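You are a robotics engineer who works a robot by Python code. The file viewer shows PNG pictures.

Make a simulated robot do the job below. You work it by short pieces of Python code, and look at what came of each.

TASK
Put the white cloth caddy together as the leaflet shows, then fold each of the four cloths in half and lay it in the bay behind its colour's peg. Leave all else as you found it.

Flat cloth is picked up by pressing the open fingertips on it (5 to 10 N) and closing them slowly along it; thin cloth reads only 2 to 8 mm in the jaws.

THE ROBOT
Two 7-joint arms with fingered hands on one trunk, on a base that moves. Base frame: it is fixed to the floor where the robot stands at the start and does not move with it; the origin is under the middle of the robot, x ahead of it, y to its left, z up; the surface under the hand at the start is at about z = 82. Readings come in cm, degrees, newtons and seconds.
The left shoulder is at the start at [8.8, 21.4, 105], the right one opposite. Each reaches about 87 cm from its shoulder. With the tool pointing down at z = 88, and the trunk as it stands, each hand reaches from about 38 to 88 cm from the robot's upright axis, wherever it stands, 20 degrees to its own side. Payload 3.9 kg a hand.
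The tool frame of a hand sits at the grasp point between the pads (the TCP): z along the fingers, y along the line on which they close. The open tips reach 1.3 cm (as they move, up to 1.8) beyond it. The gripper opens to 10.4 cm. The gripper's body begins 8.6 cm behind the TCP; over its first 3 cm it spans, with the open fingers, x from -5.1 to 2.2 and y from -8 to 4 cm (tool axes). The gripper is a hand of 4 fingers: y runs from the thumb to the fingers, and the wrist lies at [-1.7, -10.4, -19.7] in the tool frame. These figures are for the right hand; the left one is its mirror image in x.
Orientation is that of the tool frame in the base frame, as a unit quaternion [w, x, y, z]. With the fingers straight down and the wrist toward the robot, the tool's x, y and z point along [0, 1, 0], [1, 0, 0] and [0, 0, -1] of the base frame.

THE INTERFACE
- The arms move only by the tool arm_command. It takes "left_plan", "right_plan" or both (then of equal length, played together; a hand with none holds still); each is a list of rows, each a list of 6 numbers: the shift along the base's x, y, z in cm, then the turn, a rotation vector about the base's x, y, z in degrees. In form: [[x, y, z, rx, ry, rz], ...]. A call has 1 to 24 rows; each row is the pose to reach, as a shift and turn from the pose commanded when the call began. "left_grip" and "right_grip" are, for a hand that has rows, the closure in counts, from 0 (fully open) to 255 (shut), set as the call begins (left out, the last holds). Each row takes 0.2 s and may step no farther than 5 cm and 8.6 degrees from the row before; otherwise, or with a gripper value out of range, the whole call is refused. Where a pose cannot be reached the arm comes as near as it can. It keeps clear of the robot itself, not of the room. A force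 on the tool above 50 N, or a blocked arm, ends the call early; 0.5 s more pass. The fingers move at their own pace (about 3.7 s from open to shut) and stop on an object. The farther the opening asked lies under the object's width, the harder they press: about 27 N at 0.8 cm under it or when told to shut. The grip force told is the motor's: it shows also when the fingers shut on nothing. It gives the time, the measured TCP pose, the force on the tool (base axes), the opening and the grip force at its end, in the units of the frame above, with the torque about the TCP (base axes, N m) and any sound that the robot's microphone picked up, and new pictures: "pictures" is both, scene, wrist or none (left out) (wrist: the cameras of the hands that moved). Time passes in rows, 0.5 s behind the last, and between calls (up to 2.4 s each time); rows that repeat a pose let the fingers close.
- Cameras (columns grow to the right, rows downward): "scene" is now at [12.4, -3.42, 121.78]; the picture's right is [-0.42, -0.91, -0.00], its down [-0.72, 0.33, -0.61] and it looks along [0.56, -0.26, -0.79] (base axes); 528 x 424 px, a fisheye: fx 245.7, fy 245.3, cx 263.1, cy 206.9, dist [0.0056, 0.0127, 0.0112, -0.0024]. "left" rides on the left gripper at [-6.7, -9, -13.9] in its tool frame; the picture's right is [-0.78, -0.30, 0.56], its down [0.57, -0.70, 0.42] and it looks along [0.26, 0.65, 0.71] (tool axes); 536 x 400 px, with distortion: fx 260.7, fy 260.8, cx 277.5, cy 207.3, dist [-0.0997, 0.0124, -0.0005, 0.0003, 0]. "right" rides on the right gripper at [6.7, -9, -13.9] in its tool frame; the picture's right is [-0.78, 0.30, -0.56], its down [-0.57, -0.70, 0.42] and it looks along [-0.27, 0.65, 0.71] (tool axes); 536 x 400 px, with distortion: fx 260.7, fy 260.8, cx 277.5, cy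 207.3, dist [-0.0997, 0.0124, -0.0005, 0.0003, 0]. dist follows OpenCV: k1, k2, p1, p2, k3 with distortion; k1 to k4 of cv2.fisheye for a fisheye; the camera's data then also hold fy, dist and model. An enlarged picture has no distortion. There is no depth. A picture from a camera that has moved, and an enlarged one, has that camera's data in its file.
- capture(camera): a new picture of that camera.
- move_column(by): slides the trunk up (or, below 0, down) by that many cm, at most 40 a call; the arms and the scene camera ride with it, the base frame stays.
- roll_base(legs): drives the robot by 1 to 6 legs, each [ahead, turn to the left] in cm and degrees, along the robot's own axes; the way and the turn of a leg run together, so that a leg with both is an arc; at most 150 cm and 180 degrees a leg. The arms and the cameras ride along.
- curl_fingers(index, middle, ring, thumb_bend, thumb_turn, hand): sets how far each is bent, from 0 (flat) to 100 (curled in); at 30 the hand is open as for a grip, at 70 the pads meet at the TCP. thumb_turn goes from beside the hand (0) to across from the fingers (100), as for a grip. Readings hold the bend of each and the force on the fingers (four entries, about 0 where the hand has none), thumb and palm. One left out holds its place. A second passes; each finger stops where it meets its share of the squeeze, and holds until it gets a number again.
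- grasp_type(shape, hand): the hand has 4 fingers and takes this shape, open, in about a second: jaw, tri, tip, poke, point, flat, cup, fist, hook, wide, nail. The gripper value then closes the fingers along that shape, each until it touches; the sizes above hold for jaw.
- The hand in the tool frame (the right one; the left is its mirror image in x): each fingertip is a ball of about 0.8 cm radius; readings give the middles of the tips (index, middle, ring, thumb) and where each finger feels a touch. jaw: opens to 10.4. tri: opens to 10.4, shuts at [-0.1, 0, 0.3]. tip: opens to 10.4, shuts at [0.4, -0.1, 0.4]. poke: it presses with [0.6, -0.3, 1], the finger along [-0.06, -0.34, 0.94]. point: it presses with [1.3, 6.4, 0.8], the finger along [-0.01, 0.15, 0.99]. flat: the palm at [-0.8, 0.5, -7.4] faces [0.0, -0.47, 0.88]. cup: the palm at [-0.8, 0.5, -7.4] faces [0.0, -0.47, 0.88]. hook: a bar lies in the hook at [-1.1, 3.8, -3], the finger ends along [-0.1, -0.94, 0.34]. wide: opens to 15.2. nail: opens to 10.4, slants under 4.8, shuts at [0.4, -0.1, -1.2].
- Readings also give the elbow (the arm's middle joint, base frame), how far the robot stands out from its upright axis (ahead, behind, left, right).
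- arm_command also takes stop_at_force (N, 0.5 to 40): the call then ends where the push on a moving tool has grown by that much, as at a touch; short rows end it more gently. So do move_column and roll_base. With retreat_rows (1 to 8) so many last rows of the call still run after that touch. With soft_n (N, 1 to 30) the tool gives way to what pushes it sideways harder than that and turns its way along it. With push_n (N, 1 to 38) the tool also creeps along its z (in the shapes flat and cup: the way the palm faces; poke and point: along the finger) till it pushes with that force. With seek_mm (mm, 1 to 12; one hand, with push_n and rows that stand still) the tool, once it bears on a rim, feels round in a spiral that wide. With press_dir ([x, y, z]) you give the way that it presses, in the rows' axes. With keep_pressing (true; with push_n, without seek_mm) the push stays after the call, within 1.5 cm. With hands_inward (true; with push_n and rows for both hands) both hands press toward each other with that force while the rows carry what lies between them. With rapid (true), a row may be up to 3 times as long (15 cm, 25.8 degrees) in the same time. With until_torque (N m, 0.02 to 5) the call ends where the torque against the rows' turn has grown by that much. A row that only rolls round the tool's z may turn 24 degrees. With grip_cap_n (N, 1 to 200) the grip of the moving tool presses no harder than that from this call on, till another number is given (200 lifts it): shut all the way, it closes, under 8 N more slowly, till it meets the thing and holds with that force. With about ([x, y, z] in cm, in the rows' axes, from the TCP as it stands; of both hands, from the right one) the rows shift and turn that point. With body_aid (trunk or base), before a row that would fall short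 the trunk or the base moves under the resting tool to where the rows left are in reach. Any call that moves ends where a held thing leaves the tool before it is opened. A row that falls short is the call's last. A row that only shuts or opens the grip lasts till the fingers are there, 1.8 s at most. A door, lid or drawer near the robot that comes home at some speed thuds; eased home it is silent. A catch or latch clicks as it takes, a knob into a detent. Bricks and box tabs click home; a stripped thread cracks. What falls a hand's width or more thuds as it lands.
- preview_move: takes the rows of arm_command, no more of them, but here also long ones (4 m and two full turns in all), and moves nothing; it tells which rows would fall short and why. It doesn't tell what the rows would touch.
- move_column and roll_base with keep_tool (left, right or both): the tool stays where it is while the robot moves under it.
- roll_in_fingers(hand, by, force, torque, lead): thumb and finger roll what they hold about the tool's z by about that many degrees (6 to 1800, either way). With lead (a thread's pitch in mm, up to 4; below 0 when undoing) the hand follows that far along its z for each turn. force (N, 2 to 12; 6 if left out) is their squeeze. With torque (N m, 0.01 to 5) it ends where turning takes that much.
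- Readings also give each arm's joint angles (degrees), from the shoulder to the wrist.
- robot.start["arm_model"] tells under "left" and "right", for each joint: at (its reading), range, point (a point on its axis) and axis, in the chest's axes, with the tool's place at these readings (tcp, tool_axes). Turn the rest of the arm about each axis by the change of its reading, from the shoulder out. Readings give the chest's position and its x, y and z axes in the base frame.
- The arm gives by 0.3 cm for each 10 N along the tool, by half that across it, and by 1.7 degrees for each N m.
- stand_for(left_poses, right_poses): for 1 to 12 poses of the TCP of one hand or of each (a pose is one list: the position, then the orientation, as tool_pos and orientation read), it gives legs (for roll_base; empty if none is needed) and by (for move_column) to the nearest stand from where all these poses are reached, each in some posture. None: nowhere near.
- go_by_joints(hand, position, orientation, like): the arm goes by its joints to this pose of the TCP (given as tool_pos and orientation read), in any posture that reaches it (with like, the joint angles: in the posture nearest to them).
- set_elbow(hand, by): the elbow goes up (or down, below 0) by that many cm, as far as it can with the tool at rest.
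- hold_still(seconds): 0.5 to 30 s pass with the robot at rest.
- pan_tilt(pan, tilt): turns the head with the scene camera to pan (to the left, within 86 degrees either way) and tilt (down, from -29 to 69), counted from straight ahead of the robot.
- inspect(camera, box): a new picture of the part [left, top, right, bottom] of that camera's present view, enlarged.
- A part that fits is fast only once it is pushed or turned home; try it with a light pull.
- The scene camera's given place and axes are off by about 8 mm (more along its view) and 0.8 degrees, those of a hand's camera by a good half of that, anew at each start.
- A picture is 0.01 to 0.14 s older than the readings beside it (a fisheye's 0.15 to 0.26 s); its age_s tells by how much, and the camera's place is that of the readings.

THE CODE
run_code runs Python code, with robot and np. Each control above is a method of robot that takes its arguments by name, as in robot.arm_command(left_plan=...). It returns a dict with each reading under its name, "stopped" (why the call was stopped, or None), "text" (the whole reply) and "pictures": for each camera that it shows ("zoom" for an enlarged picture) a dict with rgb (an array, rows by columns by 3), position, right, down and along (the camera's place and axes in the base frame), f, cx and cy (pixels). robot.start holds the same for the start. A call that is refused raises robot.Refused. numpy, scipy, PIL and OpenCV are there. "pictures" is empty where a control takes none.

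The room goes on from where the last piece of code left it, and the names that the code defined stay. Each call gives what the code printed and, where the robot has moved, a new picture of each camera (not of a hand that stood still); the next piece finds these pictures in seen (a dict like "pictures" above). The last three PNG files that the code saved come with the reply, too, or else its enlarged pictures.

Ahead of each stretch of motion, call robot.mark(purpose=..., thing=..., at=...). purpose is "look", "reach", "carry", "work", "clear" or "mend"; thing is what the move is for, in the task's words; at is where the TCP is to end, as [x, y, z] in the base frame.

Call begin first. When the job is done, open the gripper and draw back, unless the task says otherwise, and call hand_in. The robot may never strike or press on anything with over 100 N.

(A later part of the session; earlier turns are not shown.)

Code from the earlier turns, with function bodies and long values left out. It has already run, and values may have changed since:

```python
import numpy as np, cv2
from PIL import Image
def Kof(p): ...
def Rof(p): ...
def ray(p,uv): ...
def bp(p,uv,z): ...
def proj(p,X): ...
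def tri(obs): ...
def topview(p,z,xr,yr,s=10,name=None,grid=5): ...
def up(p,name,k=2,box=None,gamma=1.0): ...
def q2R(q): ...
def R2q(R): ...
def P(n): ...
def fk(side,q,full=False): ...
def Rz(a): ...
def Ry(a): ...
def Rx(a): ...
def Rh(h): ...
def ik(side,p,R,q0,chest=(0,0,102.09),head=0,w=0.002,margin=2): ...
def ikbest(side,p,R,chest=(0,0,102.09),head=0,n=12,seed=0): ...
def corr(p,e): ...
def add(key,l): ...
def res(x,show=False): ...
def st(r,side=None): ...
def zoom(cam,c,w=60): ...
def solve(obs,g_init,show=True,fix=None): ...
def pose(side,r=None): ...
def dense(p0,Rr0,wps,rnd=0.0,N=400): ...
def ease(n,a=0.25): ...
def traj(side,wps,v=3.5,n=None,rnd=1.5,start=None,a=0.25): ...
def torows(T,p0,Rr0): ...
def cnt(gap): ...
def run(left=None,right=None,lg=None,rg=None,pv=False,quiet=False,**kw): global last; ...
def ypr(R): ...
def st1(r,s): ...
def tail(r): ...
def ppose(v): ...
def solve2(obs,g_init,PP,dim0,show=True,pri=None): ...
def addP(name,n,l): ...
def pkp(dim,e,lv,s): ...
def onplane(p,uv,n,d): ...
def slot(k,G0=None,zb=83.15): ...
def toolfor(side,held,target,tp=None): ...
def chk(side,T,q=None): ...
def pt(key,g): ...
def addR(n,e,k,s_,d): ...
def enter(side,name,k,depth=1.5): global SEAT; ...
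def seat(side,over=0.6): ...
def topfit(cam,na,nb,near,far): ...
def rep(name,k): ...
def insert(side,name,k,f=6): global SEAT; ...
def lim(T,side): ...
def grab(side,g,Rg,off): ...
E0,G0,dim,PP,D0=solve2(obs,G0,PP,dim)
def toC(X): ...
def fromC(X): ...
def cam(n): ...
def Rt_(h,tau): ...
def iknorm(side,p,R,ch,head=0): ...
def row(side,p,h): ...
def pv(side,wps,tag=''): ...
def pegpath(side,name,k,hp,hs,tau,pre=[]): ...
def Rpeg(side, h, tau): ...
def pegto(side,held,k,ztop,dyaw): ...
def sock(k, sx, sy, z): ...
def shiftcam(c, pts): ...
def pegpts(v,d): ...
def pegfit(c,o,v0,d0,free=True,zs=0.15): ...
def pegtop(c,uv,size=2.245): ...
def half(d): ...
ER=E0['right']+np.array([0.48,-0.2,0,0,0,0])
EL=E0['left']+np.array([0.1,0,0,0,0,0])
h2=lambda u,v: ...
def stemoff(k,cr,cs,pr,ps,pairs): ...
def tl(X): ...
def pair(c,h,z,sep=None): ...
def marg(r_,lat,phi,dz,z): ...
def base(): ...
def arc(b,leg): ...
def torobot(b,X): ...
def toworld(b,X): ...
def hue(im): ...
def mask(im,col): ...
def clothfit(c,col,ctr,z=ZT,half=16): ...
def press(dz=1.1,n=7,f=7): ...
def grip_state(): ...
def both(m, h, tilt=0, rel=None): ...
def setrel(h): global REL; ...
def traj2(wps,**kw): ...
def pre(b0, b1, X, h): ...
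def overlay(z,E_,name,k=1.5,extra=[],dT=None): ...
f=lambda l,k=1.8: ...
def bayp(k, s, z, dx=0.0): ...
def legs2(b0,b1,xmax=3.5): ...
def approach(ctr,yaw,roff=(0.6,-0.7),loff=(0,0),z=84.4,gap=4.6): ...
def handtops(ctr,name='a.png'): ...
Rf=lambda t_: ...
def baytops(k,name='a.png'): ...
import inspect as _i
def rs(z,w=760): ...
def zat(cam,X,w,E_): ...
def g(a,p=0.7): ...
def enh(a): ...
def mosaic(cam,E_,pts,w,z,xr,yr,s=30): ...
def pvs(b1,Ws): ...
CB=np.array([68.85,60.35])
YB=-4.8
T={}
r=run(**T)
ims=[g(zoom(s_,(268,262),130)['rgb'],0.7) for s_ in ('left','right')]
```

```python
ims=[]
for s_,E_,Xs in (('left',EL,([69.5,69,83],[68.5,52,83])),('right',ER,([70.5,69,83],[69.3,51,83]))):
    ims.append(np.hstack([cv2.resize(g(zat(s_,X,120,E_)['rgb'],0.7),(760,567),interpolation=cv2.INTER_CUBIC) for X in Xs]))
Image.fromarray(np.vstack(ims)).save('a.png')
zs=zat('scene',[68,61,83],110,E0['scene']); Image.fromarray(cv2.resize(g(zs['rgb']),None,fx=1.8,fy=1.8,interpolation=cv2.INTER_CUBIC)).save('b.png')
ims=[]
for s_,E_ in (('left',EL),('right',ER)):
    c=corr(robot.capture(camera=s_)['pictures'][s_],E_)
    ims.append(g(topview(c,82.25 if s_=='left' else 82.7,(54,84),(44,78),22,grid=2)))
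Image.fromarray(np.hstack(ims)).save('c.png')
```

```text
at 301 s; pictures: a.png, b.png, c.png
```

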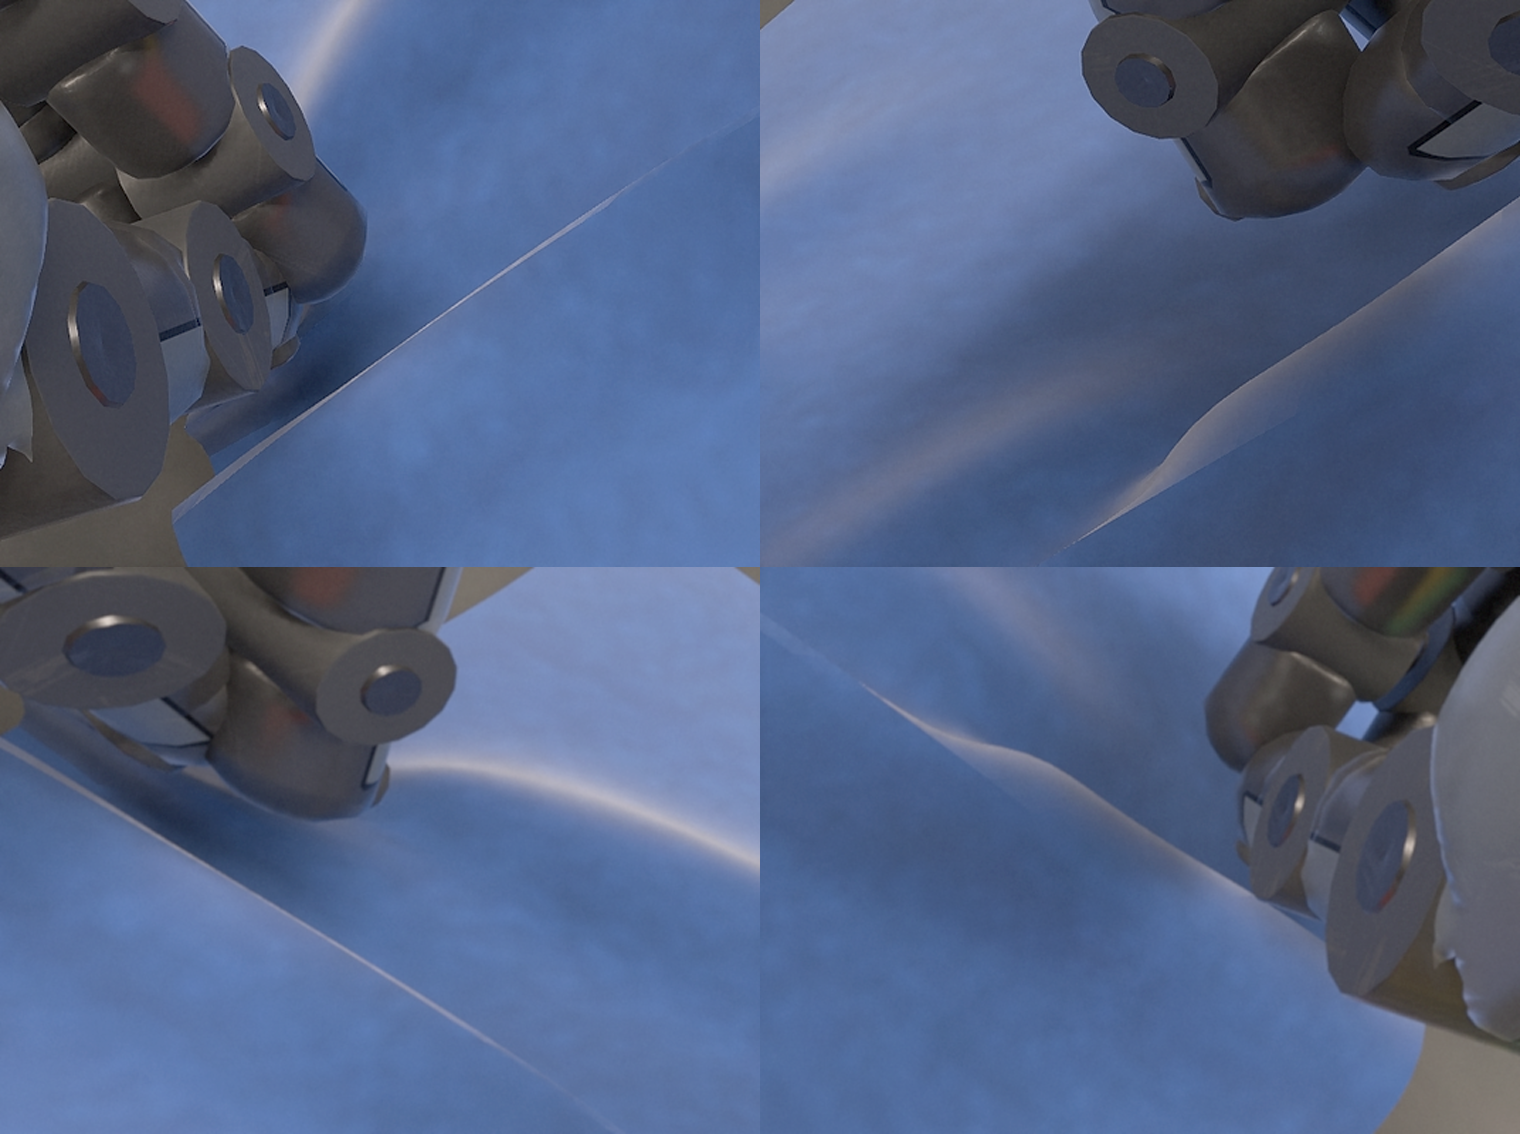

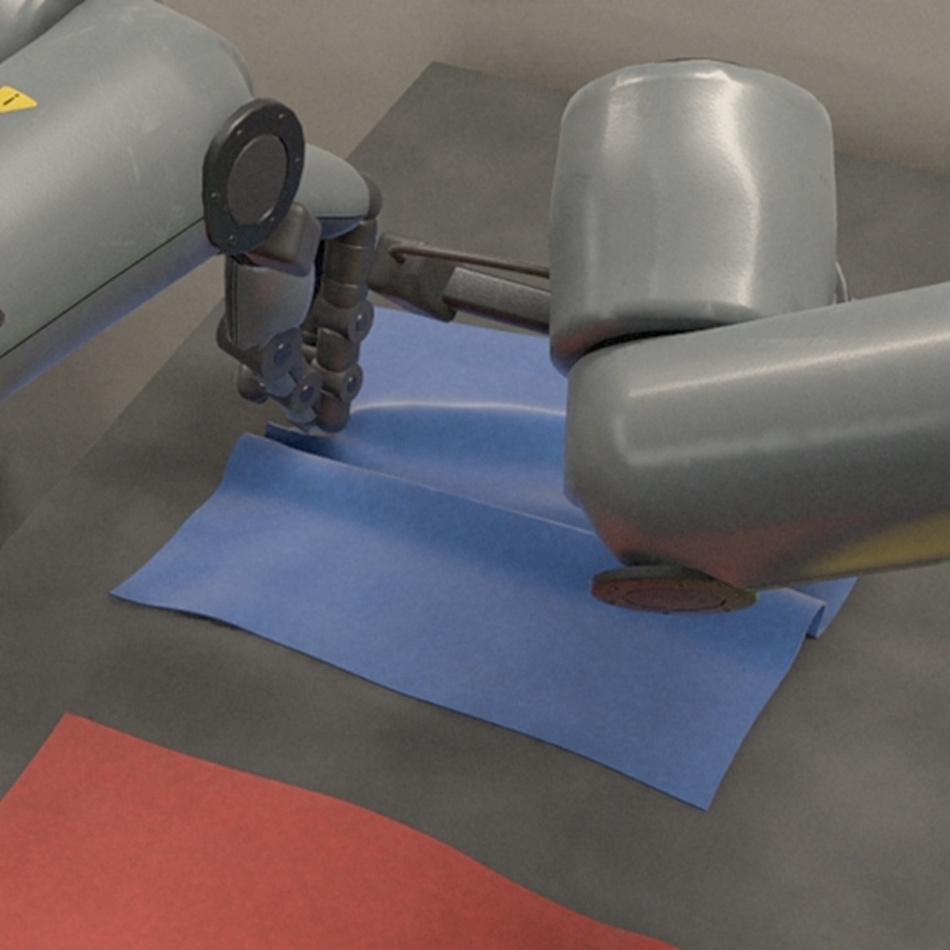

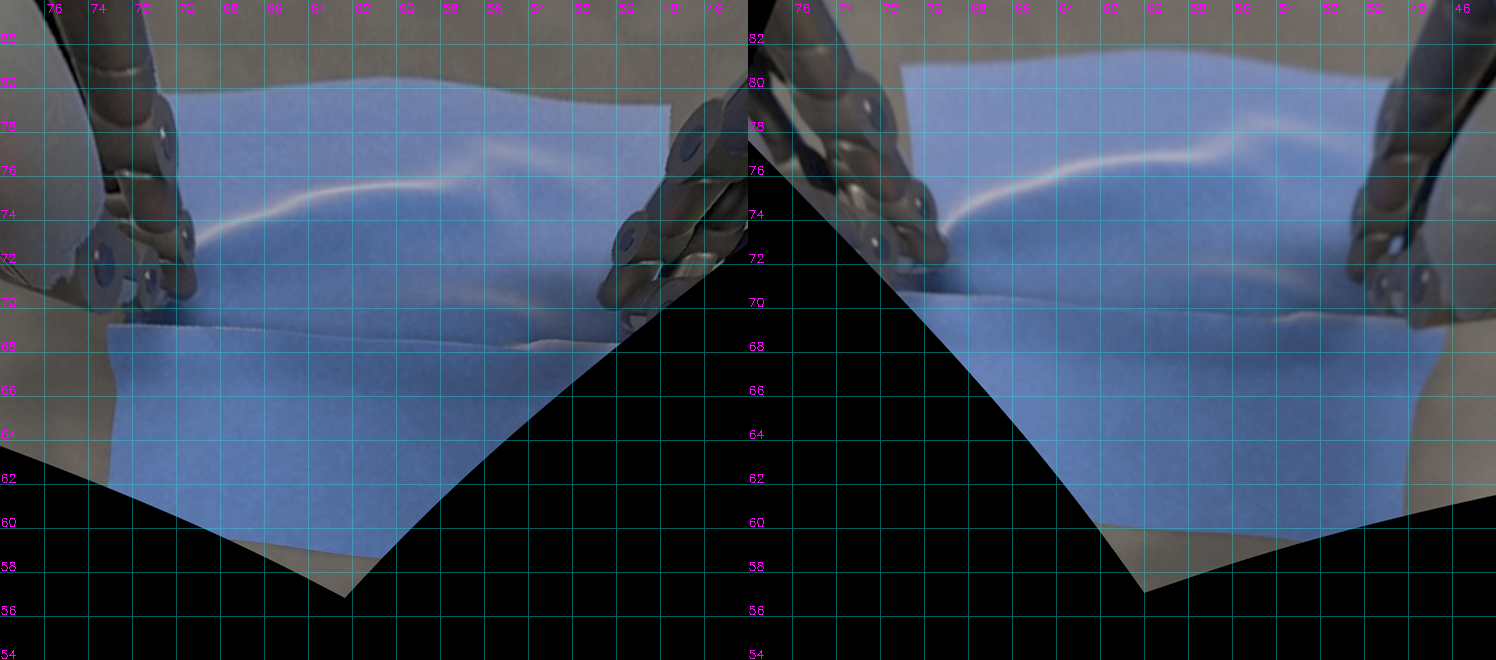

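```python
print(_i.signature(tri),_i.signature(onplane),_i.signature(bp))
zl=zat('left',[69,72,83],110,EL); zr=zat('right',[68.5,47.5,83],110,ER)
zsl=zat('scene',[66,73,83],50,E0['scene']); zsr=zat('scene',[66,48,83],50,E0['scene'])
def gr(z,k=1.4):
    a=cv2.resize(g(z['rgb'],0.65),None,fx=k,fy=k,interpolation=cv2.INTER_CUBIC)
    for u in range(0,z['rgb'].shape[1],50):
        cv2.line(a,(int(u*k),0),(int(u*k),8),(255,255,0),1); cv2.putText(a,str(u),(int(u*k)+2,20),0,0.4,(255,255,0),1)
    for v in range(0,z['rgb'].shape[0],50):
        cv2.line(a,(0,int(v*k)),(8,int(v*k)),(255,255,0),1); cv2.putText(a,str(v),(10,int(v*k)+4),0,0.4,(255,255,0),1)
    return a
Image.fromarray(np.hstack([gr(zsl),gr(zsr)])).save('a.png'); Image.fromarray(np.hstack([gr(zl),gr(zr)])).save('b.png')
```

```text
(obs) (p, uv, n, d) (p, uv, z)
at 301 s; pictures: a.png, b.png
```

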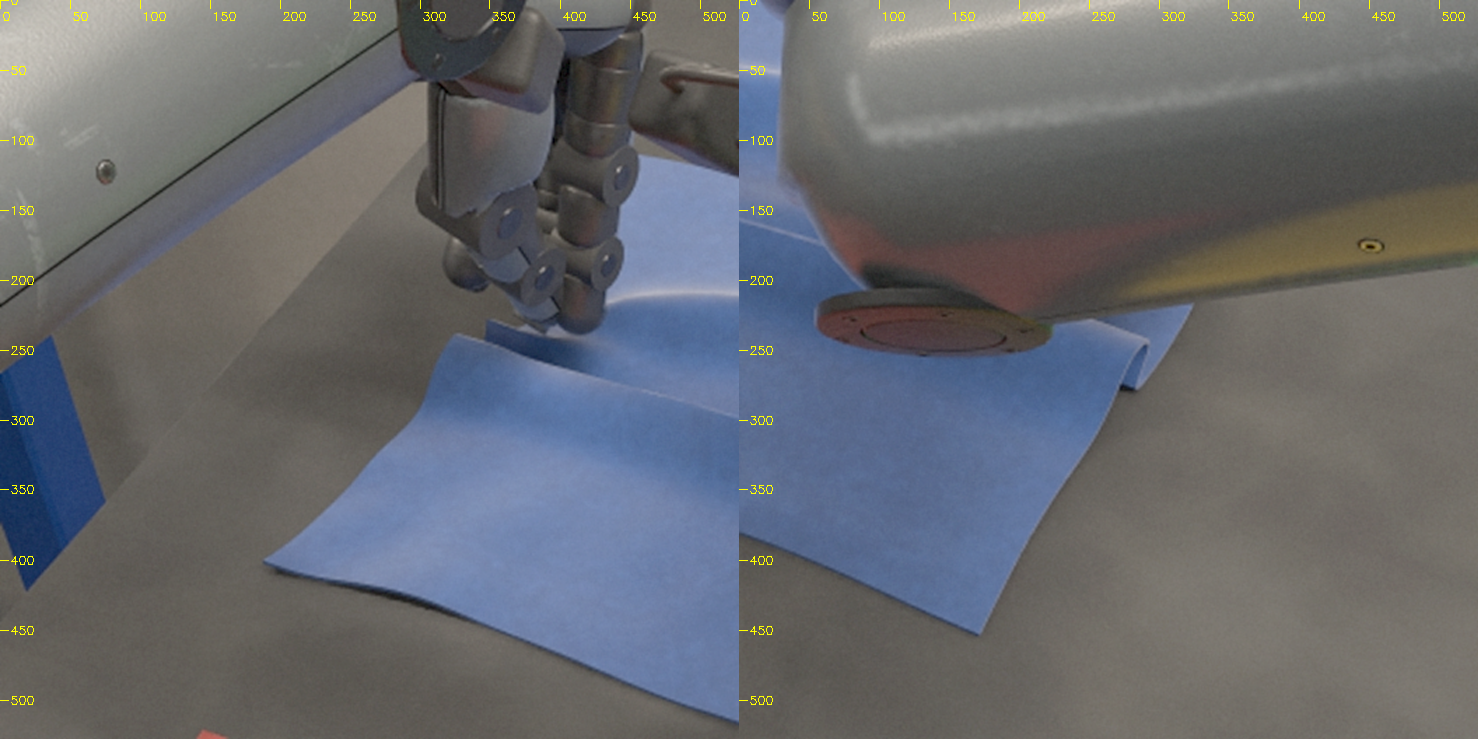

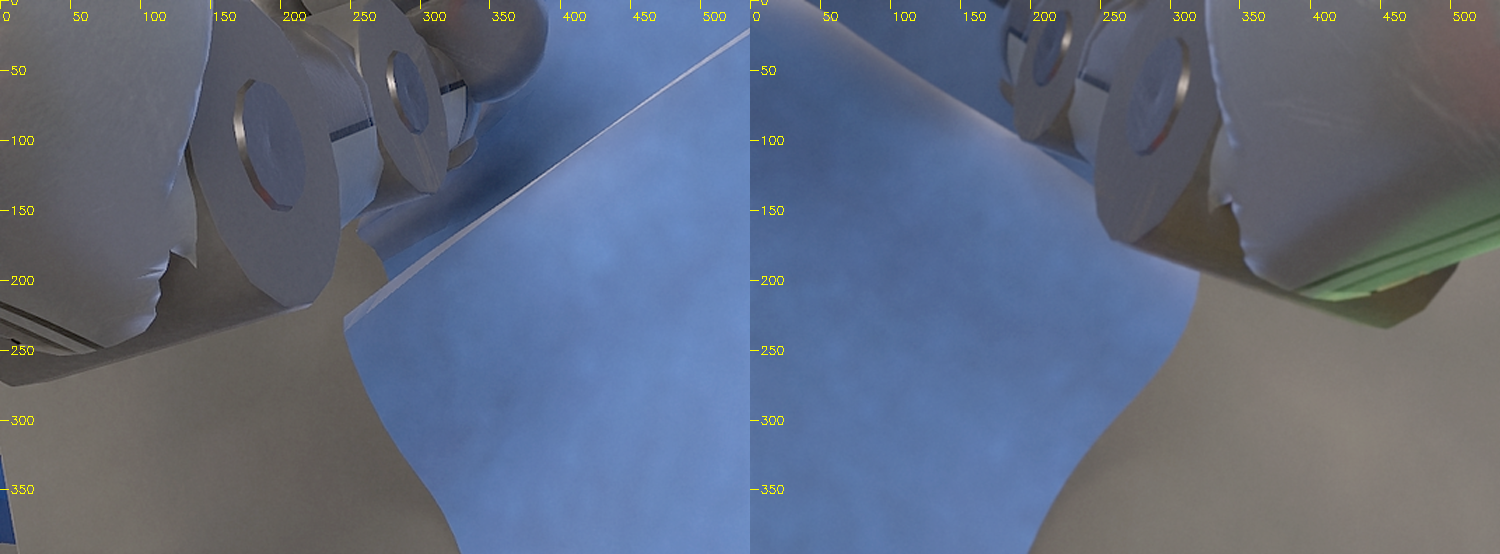

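```python
print('L apex1',tri([(zsl,(326,238)),(zl,(246,230))]))
print('L apex2',tri([(zsl,(348,228)),(zl,(255,163))]))
print('R apex',tri([(zsr,(290,245)),(zr,(320,195))]))
print('L corner',bp(zsl,(189,402),82.25),'L foot',bp(zsl,(301,294),82.3))
print('R corner',bp(zsr,(172,453),82.25),'R foot',bp(zsr,(250,327),82.3),'valley',bp(zsr,(284,278),82.25))
for uv in [(326,238),(348,228)]: print(onplane(zsl,uv,np.array([0,1,0.]),72.5))
print(onplane(zsr,(290,245),np.array([0,1,0.]),47.9))
```

```text
L apex1 (array([68.59, 72.3 , 83.29]), [0.16, 0.16])
L apex2 (array([69.49, 71.78, 83.25]), [0.15, 0.15])
R apex (array([68.22, 47.18, 83.29]), [0.63, 0.63])
L corner [59.21 73.19 82.25] L foot [66.17 72.14 82.3 ]
R corner [57.16 48.4  82.25] R foot [63.81 47.7  82.3 ] valley [66.72 47.3  82.25]
[[69.14 72.5  82.75]]
[[70.85 72.5  81.98]]
[[69.87 47.9  80.92]]
at 301 s; pictures: none, as the robot has not moved
```

```python
robot.mark(purpose="mend",thing="blue cloth",at=[69.6,69.6,83.3])
pl,Rl=pose('left'); pr,Rr=pose('right')
tl=np.array([69.65,69.5,84.3]); tr=np.array([69.45,50.6,84.9])
L=[(pl+(tl-pl)*np.array([a,a,b]),Rh(YB)) for a,b in ((.15,0),(.3,0),(.5,0),(.7,0),(.85,.1),(1,.3),(1,.6),(1,.85),(1,1))]
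R_=[(pr+(tr-pr)*np.array([a,a,b]),Rh(YB)) for a,b in ((.15,0),(.3,0),(.5,0),(.7,0),(.85,.1),(1,.3),(1,.6),(1,.85),(1,1))]
r=run(left=L,right=R_,lg=cnt(5.6),rg=cnt(5.8))
r=press(dz=0.7,n=5,f=7)
handtops(CB)
print(r['left_fingertips'],r['right_fingertips'])
```

```text
left [69.58 69.57 84.26] hd,rx,ry [-4.78 -0.16  0.01] F [0.4, 0.2, 0.2] T [-0.03, 0.07, -0.02] gap 5.48 gf 0.0 ff [0.0, 0.0, 0.0, 0.1, 0.1, 0.0] j [60, 31, -49, 61, 56, -54, 10] elb [ 24.  72. 104.]
right [69.46 50.64 84.86] hd,rx,ry [-4.78  0.16 -0.01] F [0.0, 0.0, 0.2] T [0.0, 0.02, 0.01] gap 5.78 gf 0.0 ff [0.0, 0.0, 0.0, 0.0, 0.0, 0.1] j [90, 33, -104, 80, 59, -65, 106] elb [ 47.  19. 117.]
t 303.8 stopped None chest [2.29, 31.19, 114.34] base [2.22, 31.02, 20.3] {"left joints allow a turn about the tool's z of": [30.0, -20.0], "right joints allow a turn about the tool's z of": [40.0, -60.0]} []
left [69.66 69.49 83.28] hd,rx,ry [-4.78  0.06 -0.57] F [0.7, 1.3, 7.5] T [0.06, -0.03, 0.05] gap 5.78 gf 0.1 ff [0.0, 0.0, 0.1, 0.1, 0.3, 0.0] j [59, 30, -50, 59, 56, -52, 10] elb [ 24.  71. 104.]
right [69.37 50.67 83.9 ] hd,rx,ry [-4.78  0.13 -0.65] F [0.0, -1.2, 6.9] T [-0.07, -0.12, 0.02] gap 5.84 gf 0.1 ff [0.0, 0.0, 0.0, 0.0, 0.0, 0.0] j [89, 32, -104, 79, 58, -65, 107] elb [ 47.  19. 116.]
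t 305.5 stopped None chest [2.08, 31.09, 114.37] base [2.22, 31.02, 20.3] {'left_mean force': [0.43, 1.38, 6.48], 'right_mean force': [0.1, -0.88, 6.21], "left joints allow a turn about the tool's z of": [30.0, -20.0], "right joints allow a turn about the tool's z of": [40.0, -60.0]} []
[[-0.98, 3.69, 0.35], [1.01, 3.64, 0.35], [3.3, 3.54, -0.01], [-0.02, -3.65, 0.33]] [[1.04, 3.51, 0.36], [-1.07, 3.7, 0.43], [-3.26, 3.68, 0.08], [-0.02, -3.86, 0.26]]
at 306 s; pictures: scene, right, left, a.png
```

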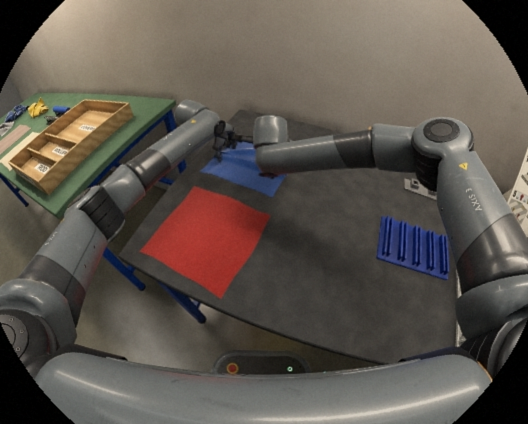

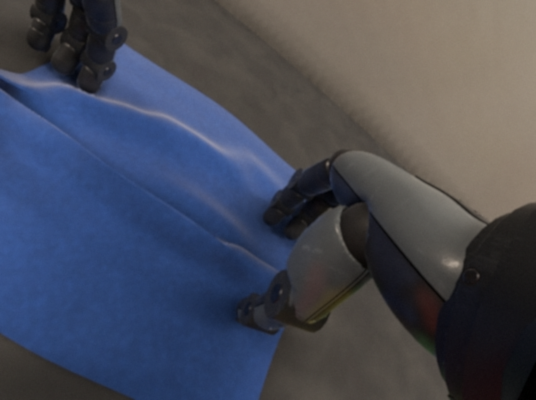

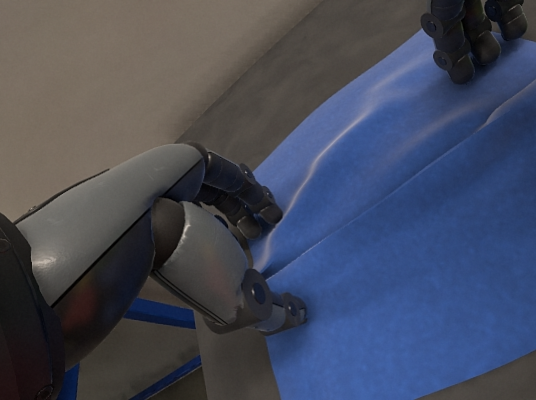

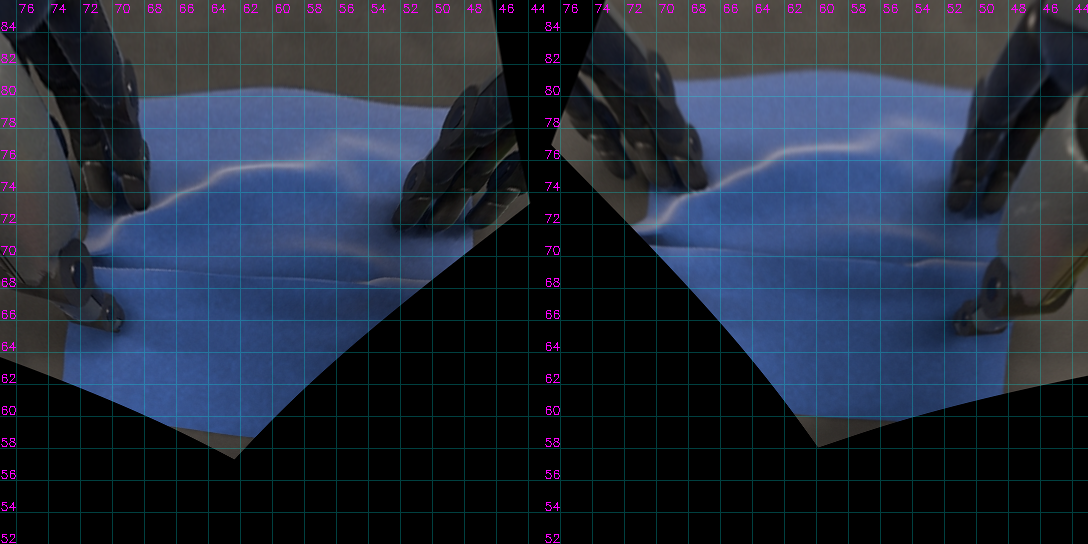

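```python
r=run(left=[pose('left')]*7,right=[pose('right')]*7,lg=cnt(1.5),rg=cnt(1.5),push_n=7)
print(r['left_fingertips'],r['right_fingertips'])
def pinchviews(name='a.png'):
    ims=[]
    pl,pr=pose('left')[0],pose('right')[0]
    for s_,E_,Xs in (('left',EL,(pl,pr)),('right',ER,(pl,pr))):
        ims.append(np.hstack([cv2.resize(g(zat(s_,X,130,E_)['rgb'],0.7),(700,522),interpolation=cv2.INTER_CUBIC) for X in Xs]))
    Image.fromarray(np.vstack(ims)).save(name)
pinchviews(); handtops(CB,'b.png')
zs=zat('scene',[68,61,83],110,E0['scene']); Image.fromarray(cv2.resize(g(zs['rgb']),None,fx=1.6,fy=1.6,interpolation=cv2.INTER_CUBIC)).save('c.png')
```

```text
left [69.76 69.42 83.28] hd,rx,ry [-4.94 -0.27 -0.56] F [3.5, -1.1, 7.3] T [-0.06, -0.03, 0.02] gap 0.69 gf 1.1 ff [0.0, 0.0, 0.0, 0.1, 0.0, 0.0] j [59, 30, -49, 59, 56, -52, 10] elb [ 24.  71. 104.]
right [69.56 50.69 83.85] hd,rx,ry [-4.78  0.38 -0.58] F [3.0, -0.3, 8.3] T [0.03, -0.12, -0.01] gap 1.06 gf 1.5 ff [0.0, 0.0, 0.0, 0.0, 0.0, 0.0] j [89, 32, -104, 79, 58, -64, 107] elb [ 47.  19. 116.]
t 308.2 stopped None chest [2.16, 31.06, 114.36] base [2.22, 31.02, 20.3] {'left_mean force': [2.59, -0.87, 6.57], 'right_mean force': [2.3, 0.25, 6.92], "left joints allow a turn about the tool's z of": [20.0, -20.0], "right joints allow a turn about the tool's z of": [40.0, -60.0]} []
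[[-0.69, 0.64, 0.55], [1.1, 1.71, 0.39], [3.01, 0.46, 0.1], [0.01, -1.15, 0.26]] [[0.77, 0.96, 0.44], [-1.05, 1.84, 0.3], [-3.03, 0.8, 0.09], [0.04, -1.0, 0.15]]
at 308 s; pictures: scene, right, left, a.png, b.png, c.png
```

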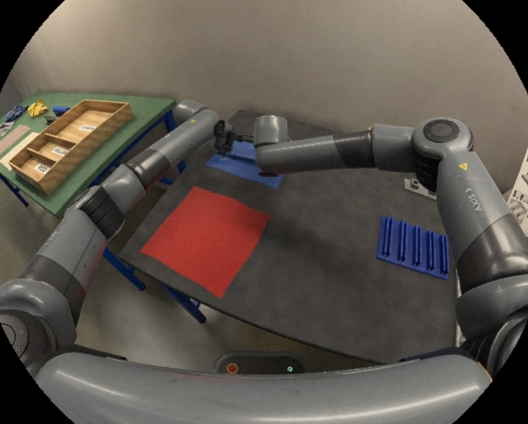

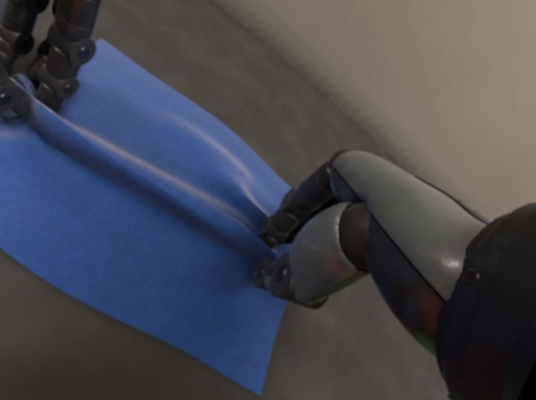

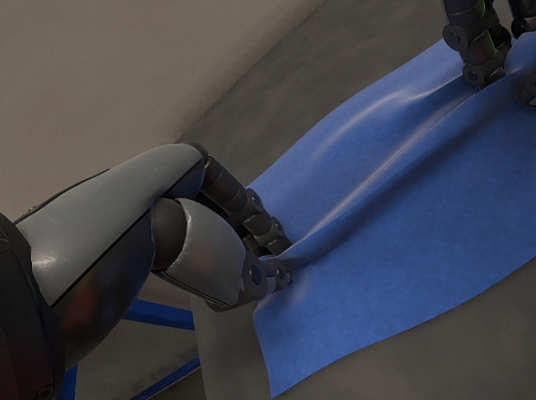

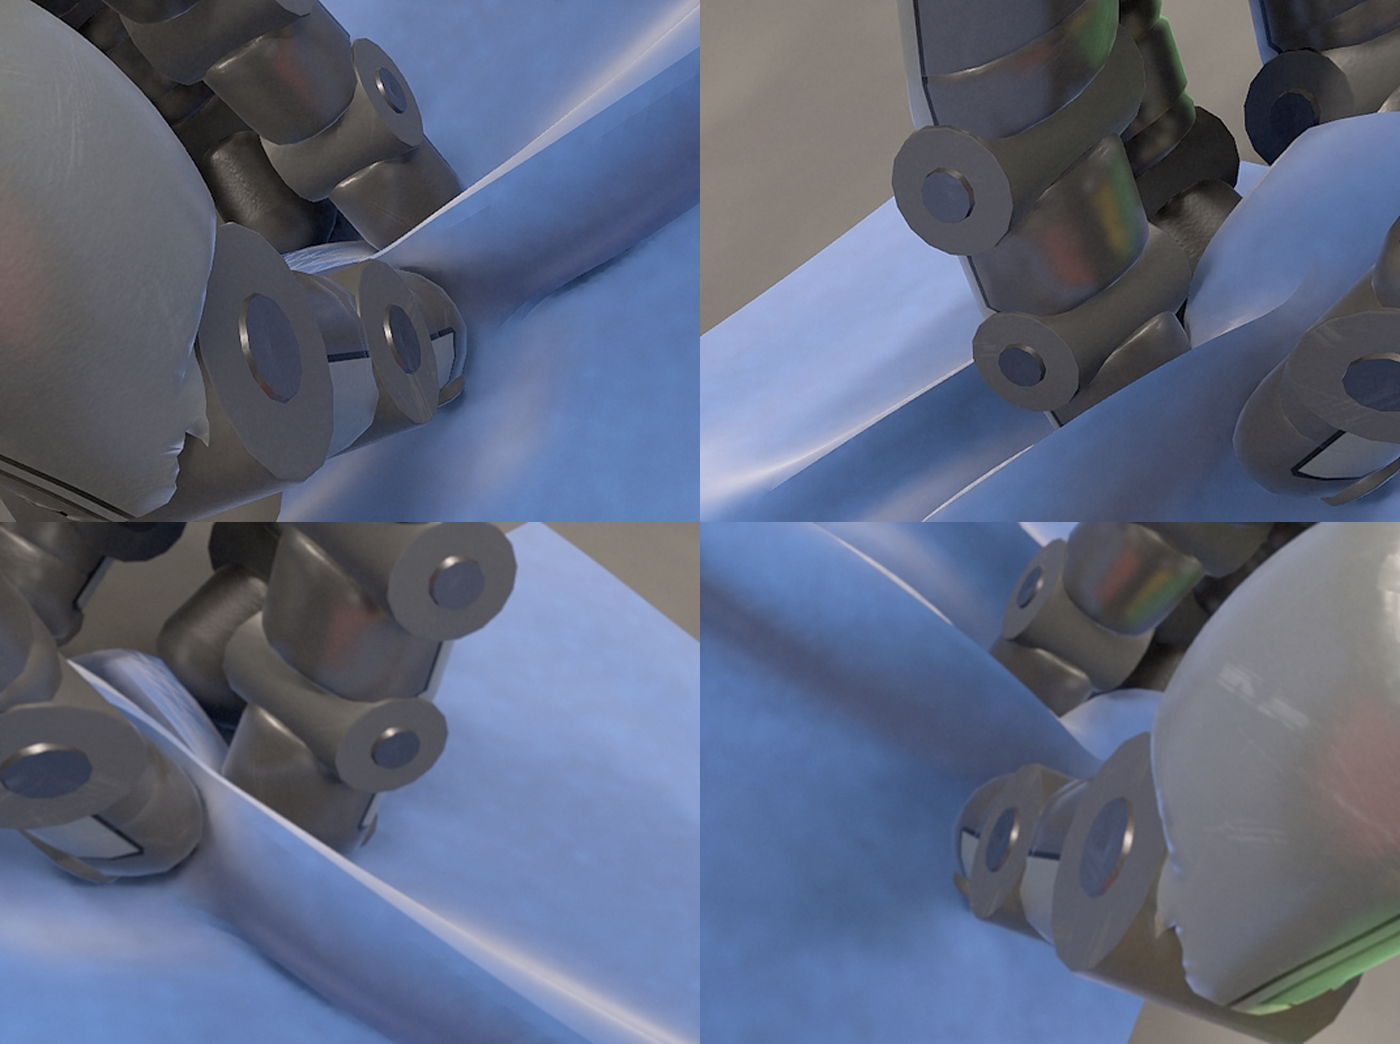

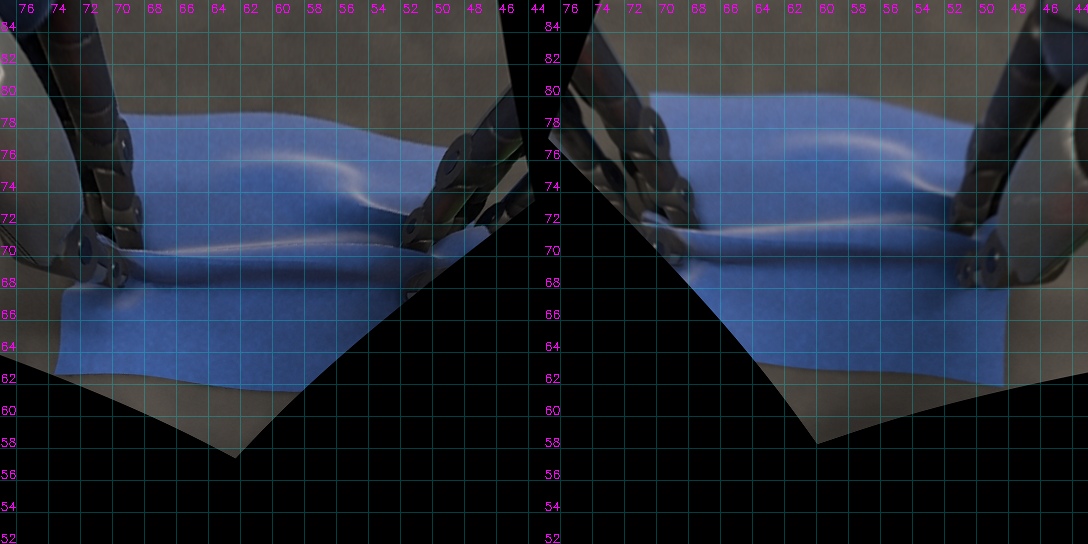

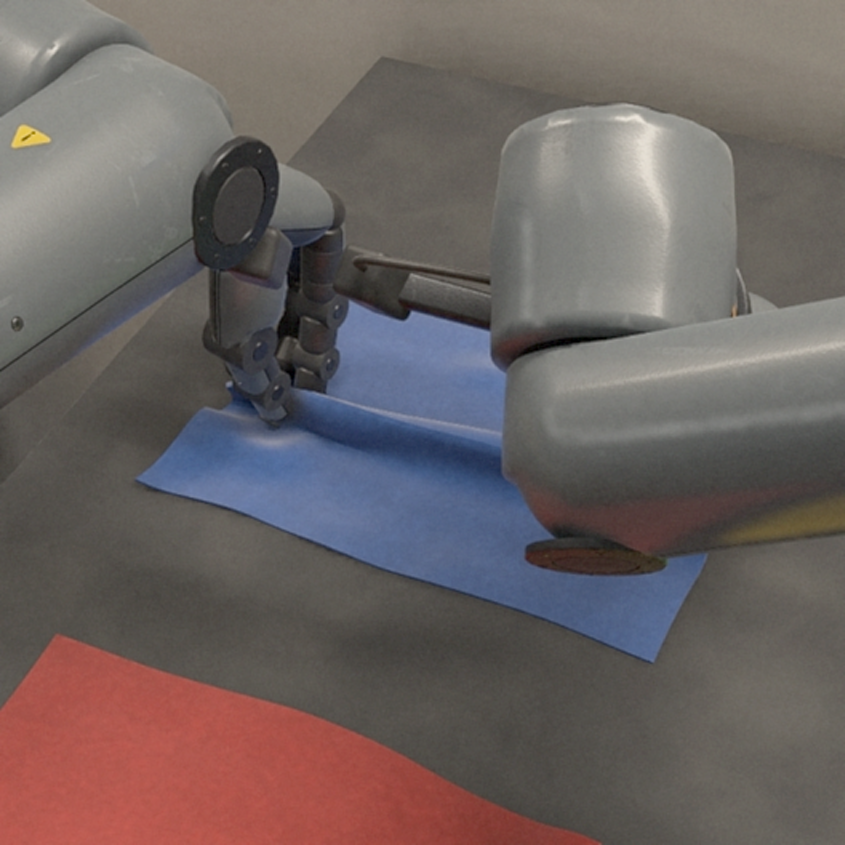

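```python
r=run(left=[pose('left')]*5,right=[pose('right')]*5,lg=255,rg=255,push_n=4)
print(r['left_fingertips'],r['right_fingertips'])
robot.mark(purpose="work",thing="blue cloth",at=[69.8,69.4,87.8])
T={}
for s_ in ('left','right'):
    p,R=pose(s_); T[s_]=[(p+[0,0,d],R) for d in (0.4,1.2,2.2,3.2,4.0,4.5)]
r=run(**T)
print(r['left_fingertips'],r['right_fingertips'])
pinchviews()
zs=zat('scene',[68,61,85],110,E0['scene']); Image.fromarray(cv2.resize(g(zs['rgb']),None,fx=1.6,fy=1.6,interpolation=cv2.INTER_CUBIC)).save('c.png')
```

```text
left [69.65 69.36 83.38] hd,rx,ry [-4.94 -0.25 -0.23] F [0.9, -1.7, 4.3] T [-0.02, 0.02, 0.03] gap 0.07 gf 27.4 ff [0.0, 0.0, 0.0, 0.1, 0.0, 0.1] j [59, 30, -49, 59, 56, -53, 10] elb [ 24.  71. 104.]
right [69.46 50.7  83.97] hd,rx,ry [-4.62  0.31 -0.34] F [1.3, 0.4, 5.8] T [0.03, -0.04, -0.01] gap 0.17 gf 26.9 ff [0.0, 0.0, 0.0, 0.1, 0.0, 0.0] j [89, 32, -104, 79, 58, -65, 107] elb [ 47.  19. 116.]
t 310.0 stopped None chest [2.19, 31.11, 114.36] base [2.21, 31.02, 20.3] {'left_mean force': [1.17, -1.67, 5.15], 'right_mean force': [1.58, 0.32, 4.96], "left joints allow a turn about the tool's z of": [30.0, -20.0], "right joints allow a turn about the tool's z of": [40.0, -60.0]} []
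[[-0.69, 0.64, 0.55], [1.04, 1.13, 0.18], [3.07, 0.24, 0.13], [0.09, -0.69, 0.25]] [[0.75, 0.81, 0.5], [-1.13, 1.2, 0.31], [-2.97, 0.4, 0.11], [-0.18, -0.35, 0.14]]
left [69.6  69.56 87.59] hd,rx,ry [-4.78 -0.16  0.01] F [-0.1, -2.8, 0.1] T [0.08, 0.01, 0.06] gap 0.0 gf 26.8 ff [0.0, 0.0, 0.0, 0.1, 0.0, 0.0] j [61, 32, -47, 63, 57, -58, 11] elb [ 24.  72. 105.]
right [69.43 50.72 88.09] hd,rx,ry [-4.62  0.25  0.07] F [0.0, 2.1, -0.1] T [0.01, -0.02, 0.01] gap 0.0 gf 27.0 ff [0.0, 0.1, 0.0, 0.0, 0.1, 0.1] j [92, 35, -101, 83, 61, -68, 104] elb [ 47.  18. 118.]
t 311.7 stopped None chest [2.28, 31.17, 114.35] base [2.22, 31.02, 20.3] {"left joints allow a turn about the tool's z of": [30.0, -20.0], "right joints allow a turn about the tool's z of": [40.0, -60.0]} []
[[-0.69, 0.64, 0.55], [1.07, 0.98, 0.28], [2.92, 0.11, 0.01], [0.21, -0.64, 0.18]] [[0.71, 0.68, 0.55], [-1.13, 1.06, 0.35], [-3.03, 0.22, 0.15], [-0.25, -0.4, 0.12]]
at 312 s; pictures: scene, right, left, a.png, c.png
```

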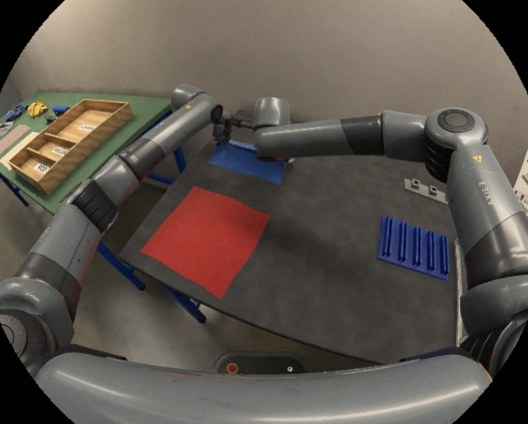

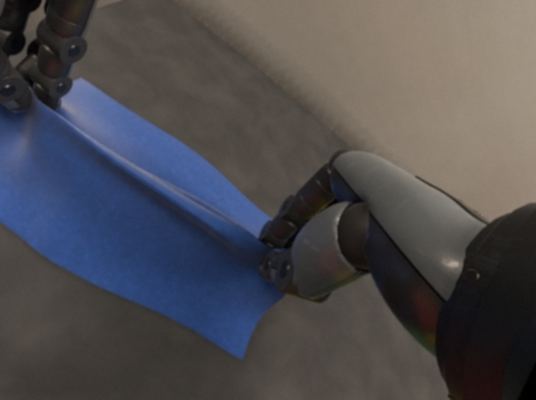

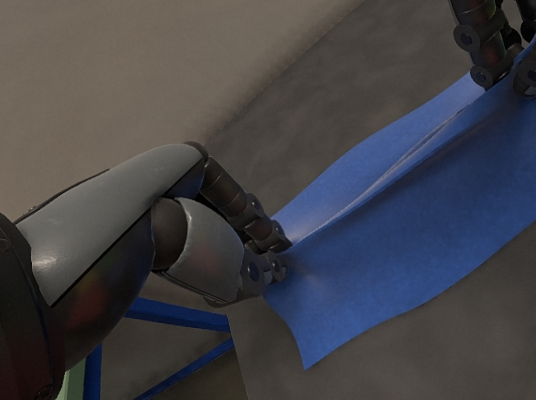

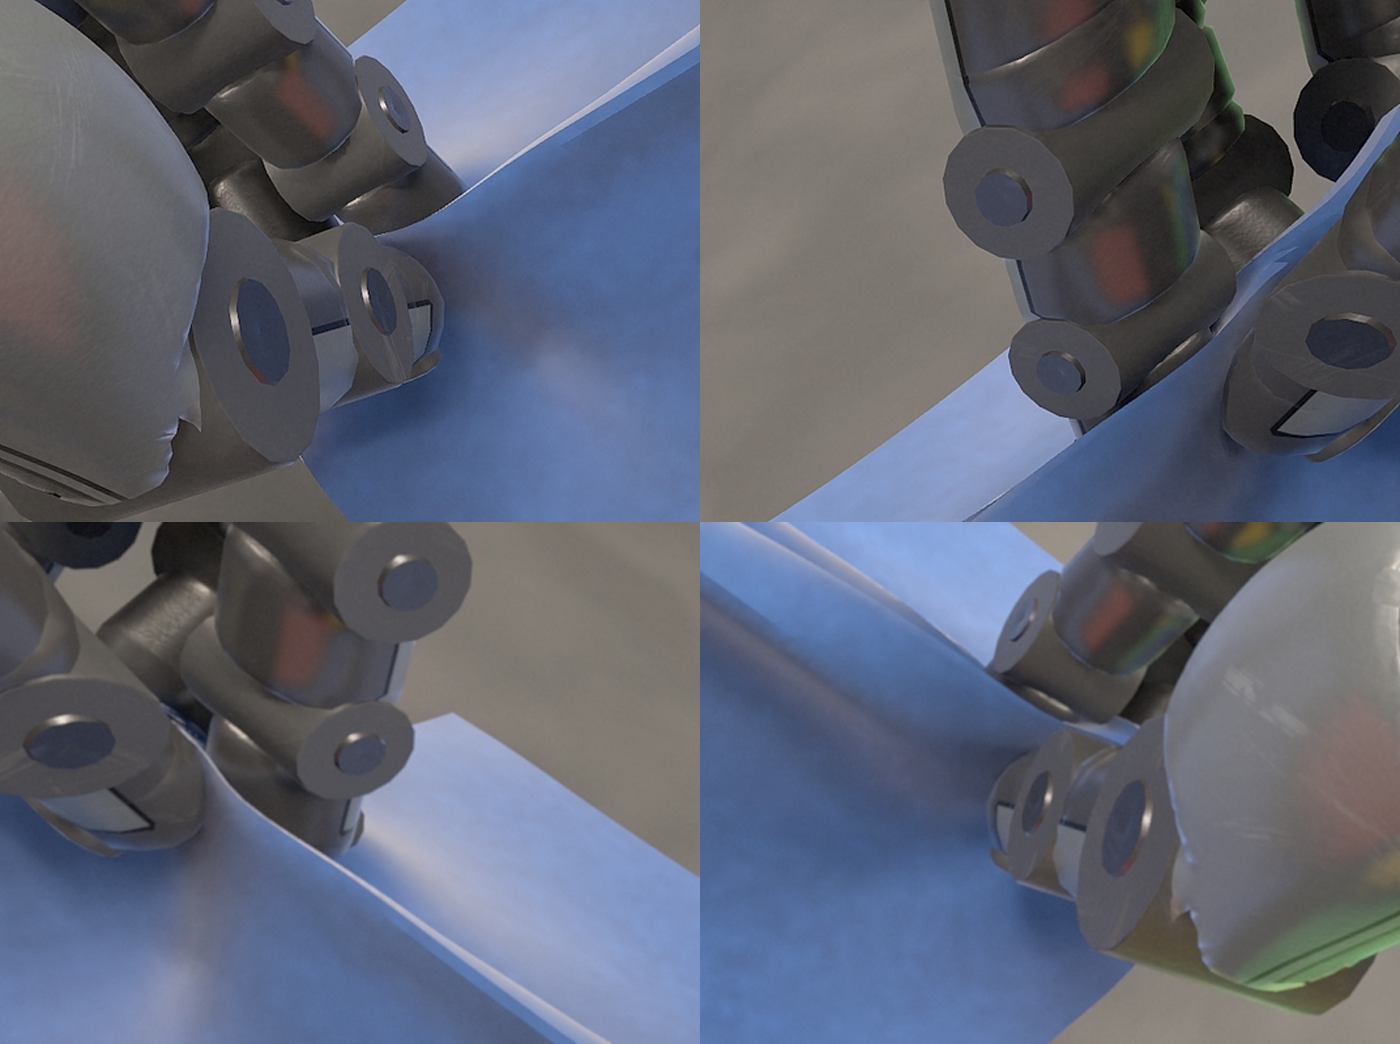

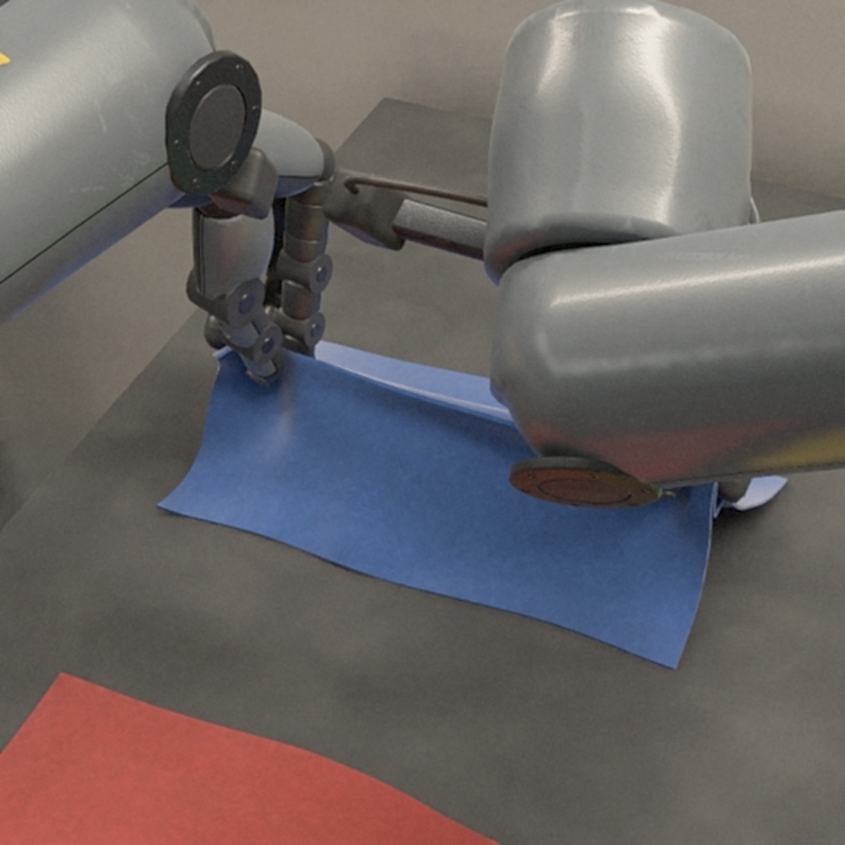

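```python
robot.mark(purpose="work",thing="blue cloth",at=[68.0,69.4,100])
pl,Rl=pose('left'); pr,Rr=pose('right')
TL=traj('left',[(pl+[-0.3,-0.12,5],Rl),(pl+[-1.5,-0.05,12.4],Rl)],n=9); TR=traj('right',[(pr+[-0.3,0.12,5],Rr),(pr+[-1.6,0.25,12.4],Rr)],n=9)
r=run(left=TL,right=TR)
pinchviews()
zs=zat('scene',[68,61,93],120,E0['scene']); Image.fromarray(cv2.resize(g(zs['rgb']),None,fx=1.6,fy=1.6,interpolation=cv2.INTER_CUBIC)).save('c.png')
```

```text
left [ 68.09  69.46 100.04] hd,rx,ry [-4.78 -0.25 -0.07] F [0.2, -0.7, 0.3] T [0.04, 0.06, 0.02] gap 0.0 gf 27.0 ff [0.1, 0.0, 0.1, 0.1, 0.1, 0.1] j [67, 38, -42, 73, 60, -71, 14] elb [ 24.  74. 110.]
right [ 67.87  50.88 100.46] hd,rx,ry [-4.78  0.    0.  ] F [0.0, 0.4, -0.1] T [0.03, 0.0, 0.02] gap 0.0 gf 27.0 ff [0.1, 0.0, 0.0, 0.0, 0.0, 0.0] j [102, 41, -95, 89, 70, -77, 98] elb [ 46.  17. 125.]
t 313.9 stopped None chest [2.28, 31.16, 114.35] base [2.22, 31.02, 20.3] {"left joints allow a turn about the tool's z of": [40.0, -10.0], "right joints allow a turn about the tool's z of": [40.0, -130.0]} []
at 315 s; pictures: scene, right, left, a.png, c.png
```

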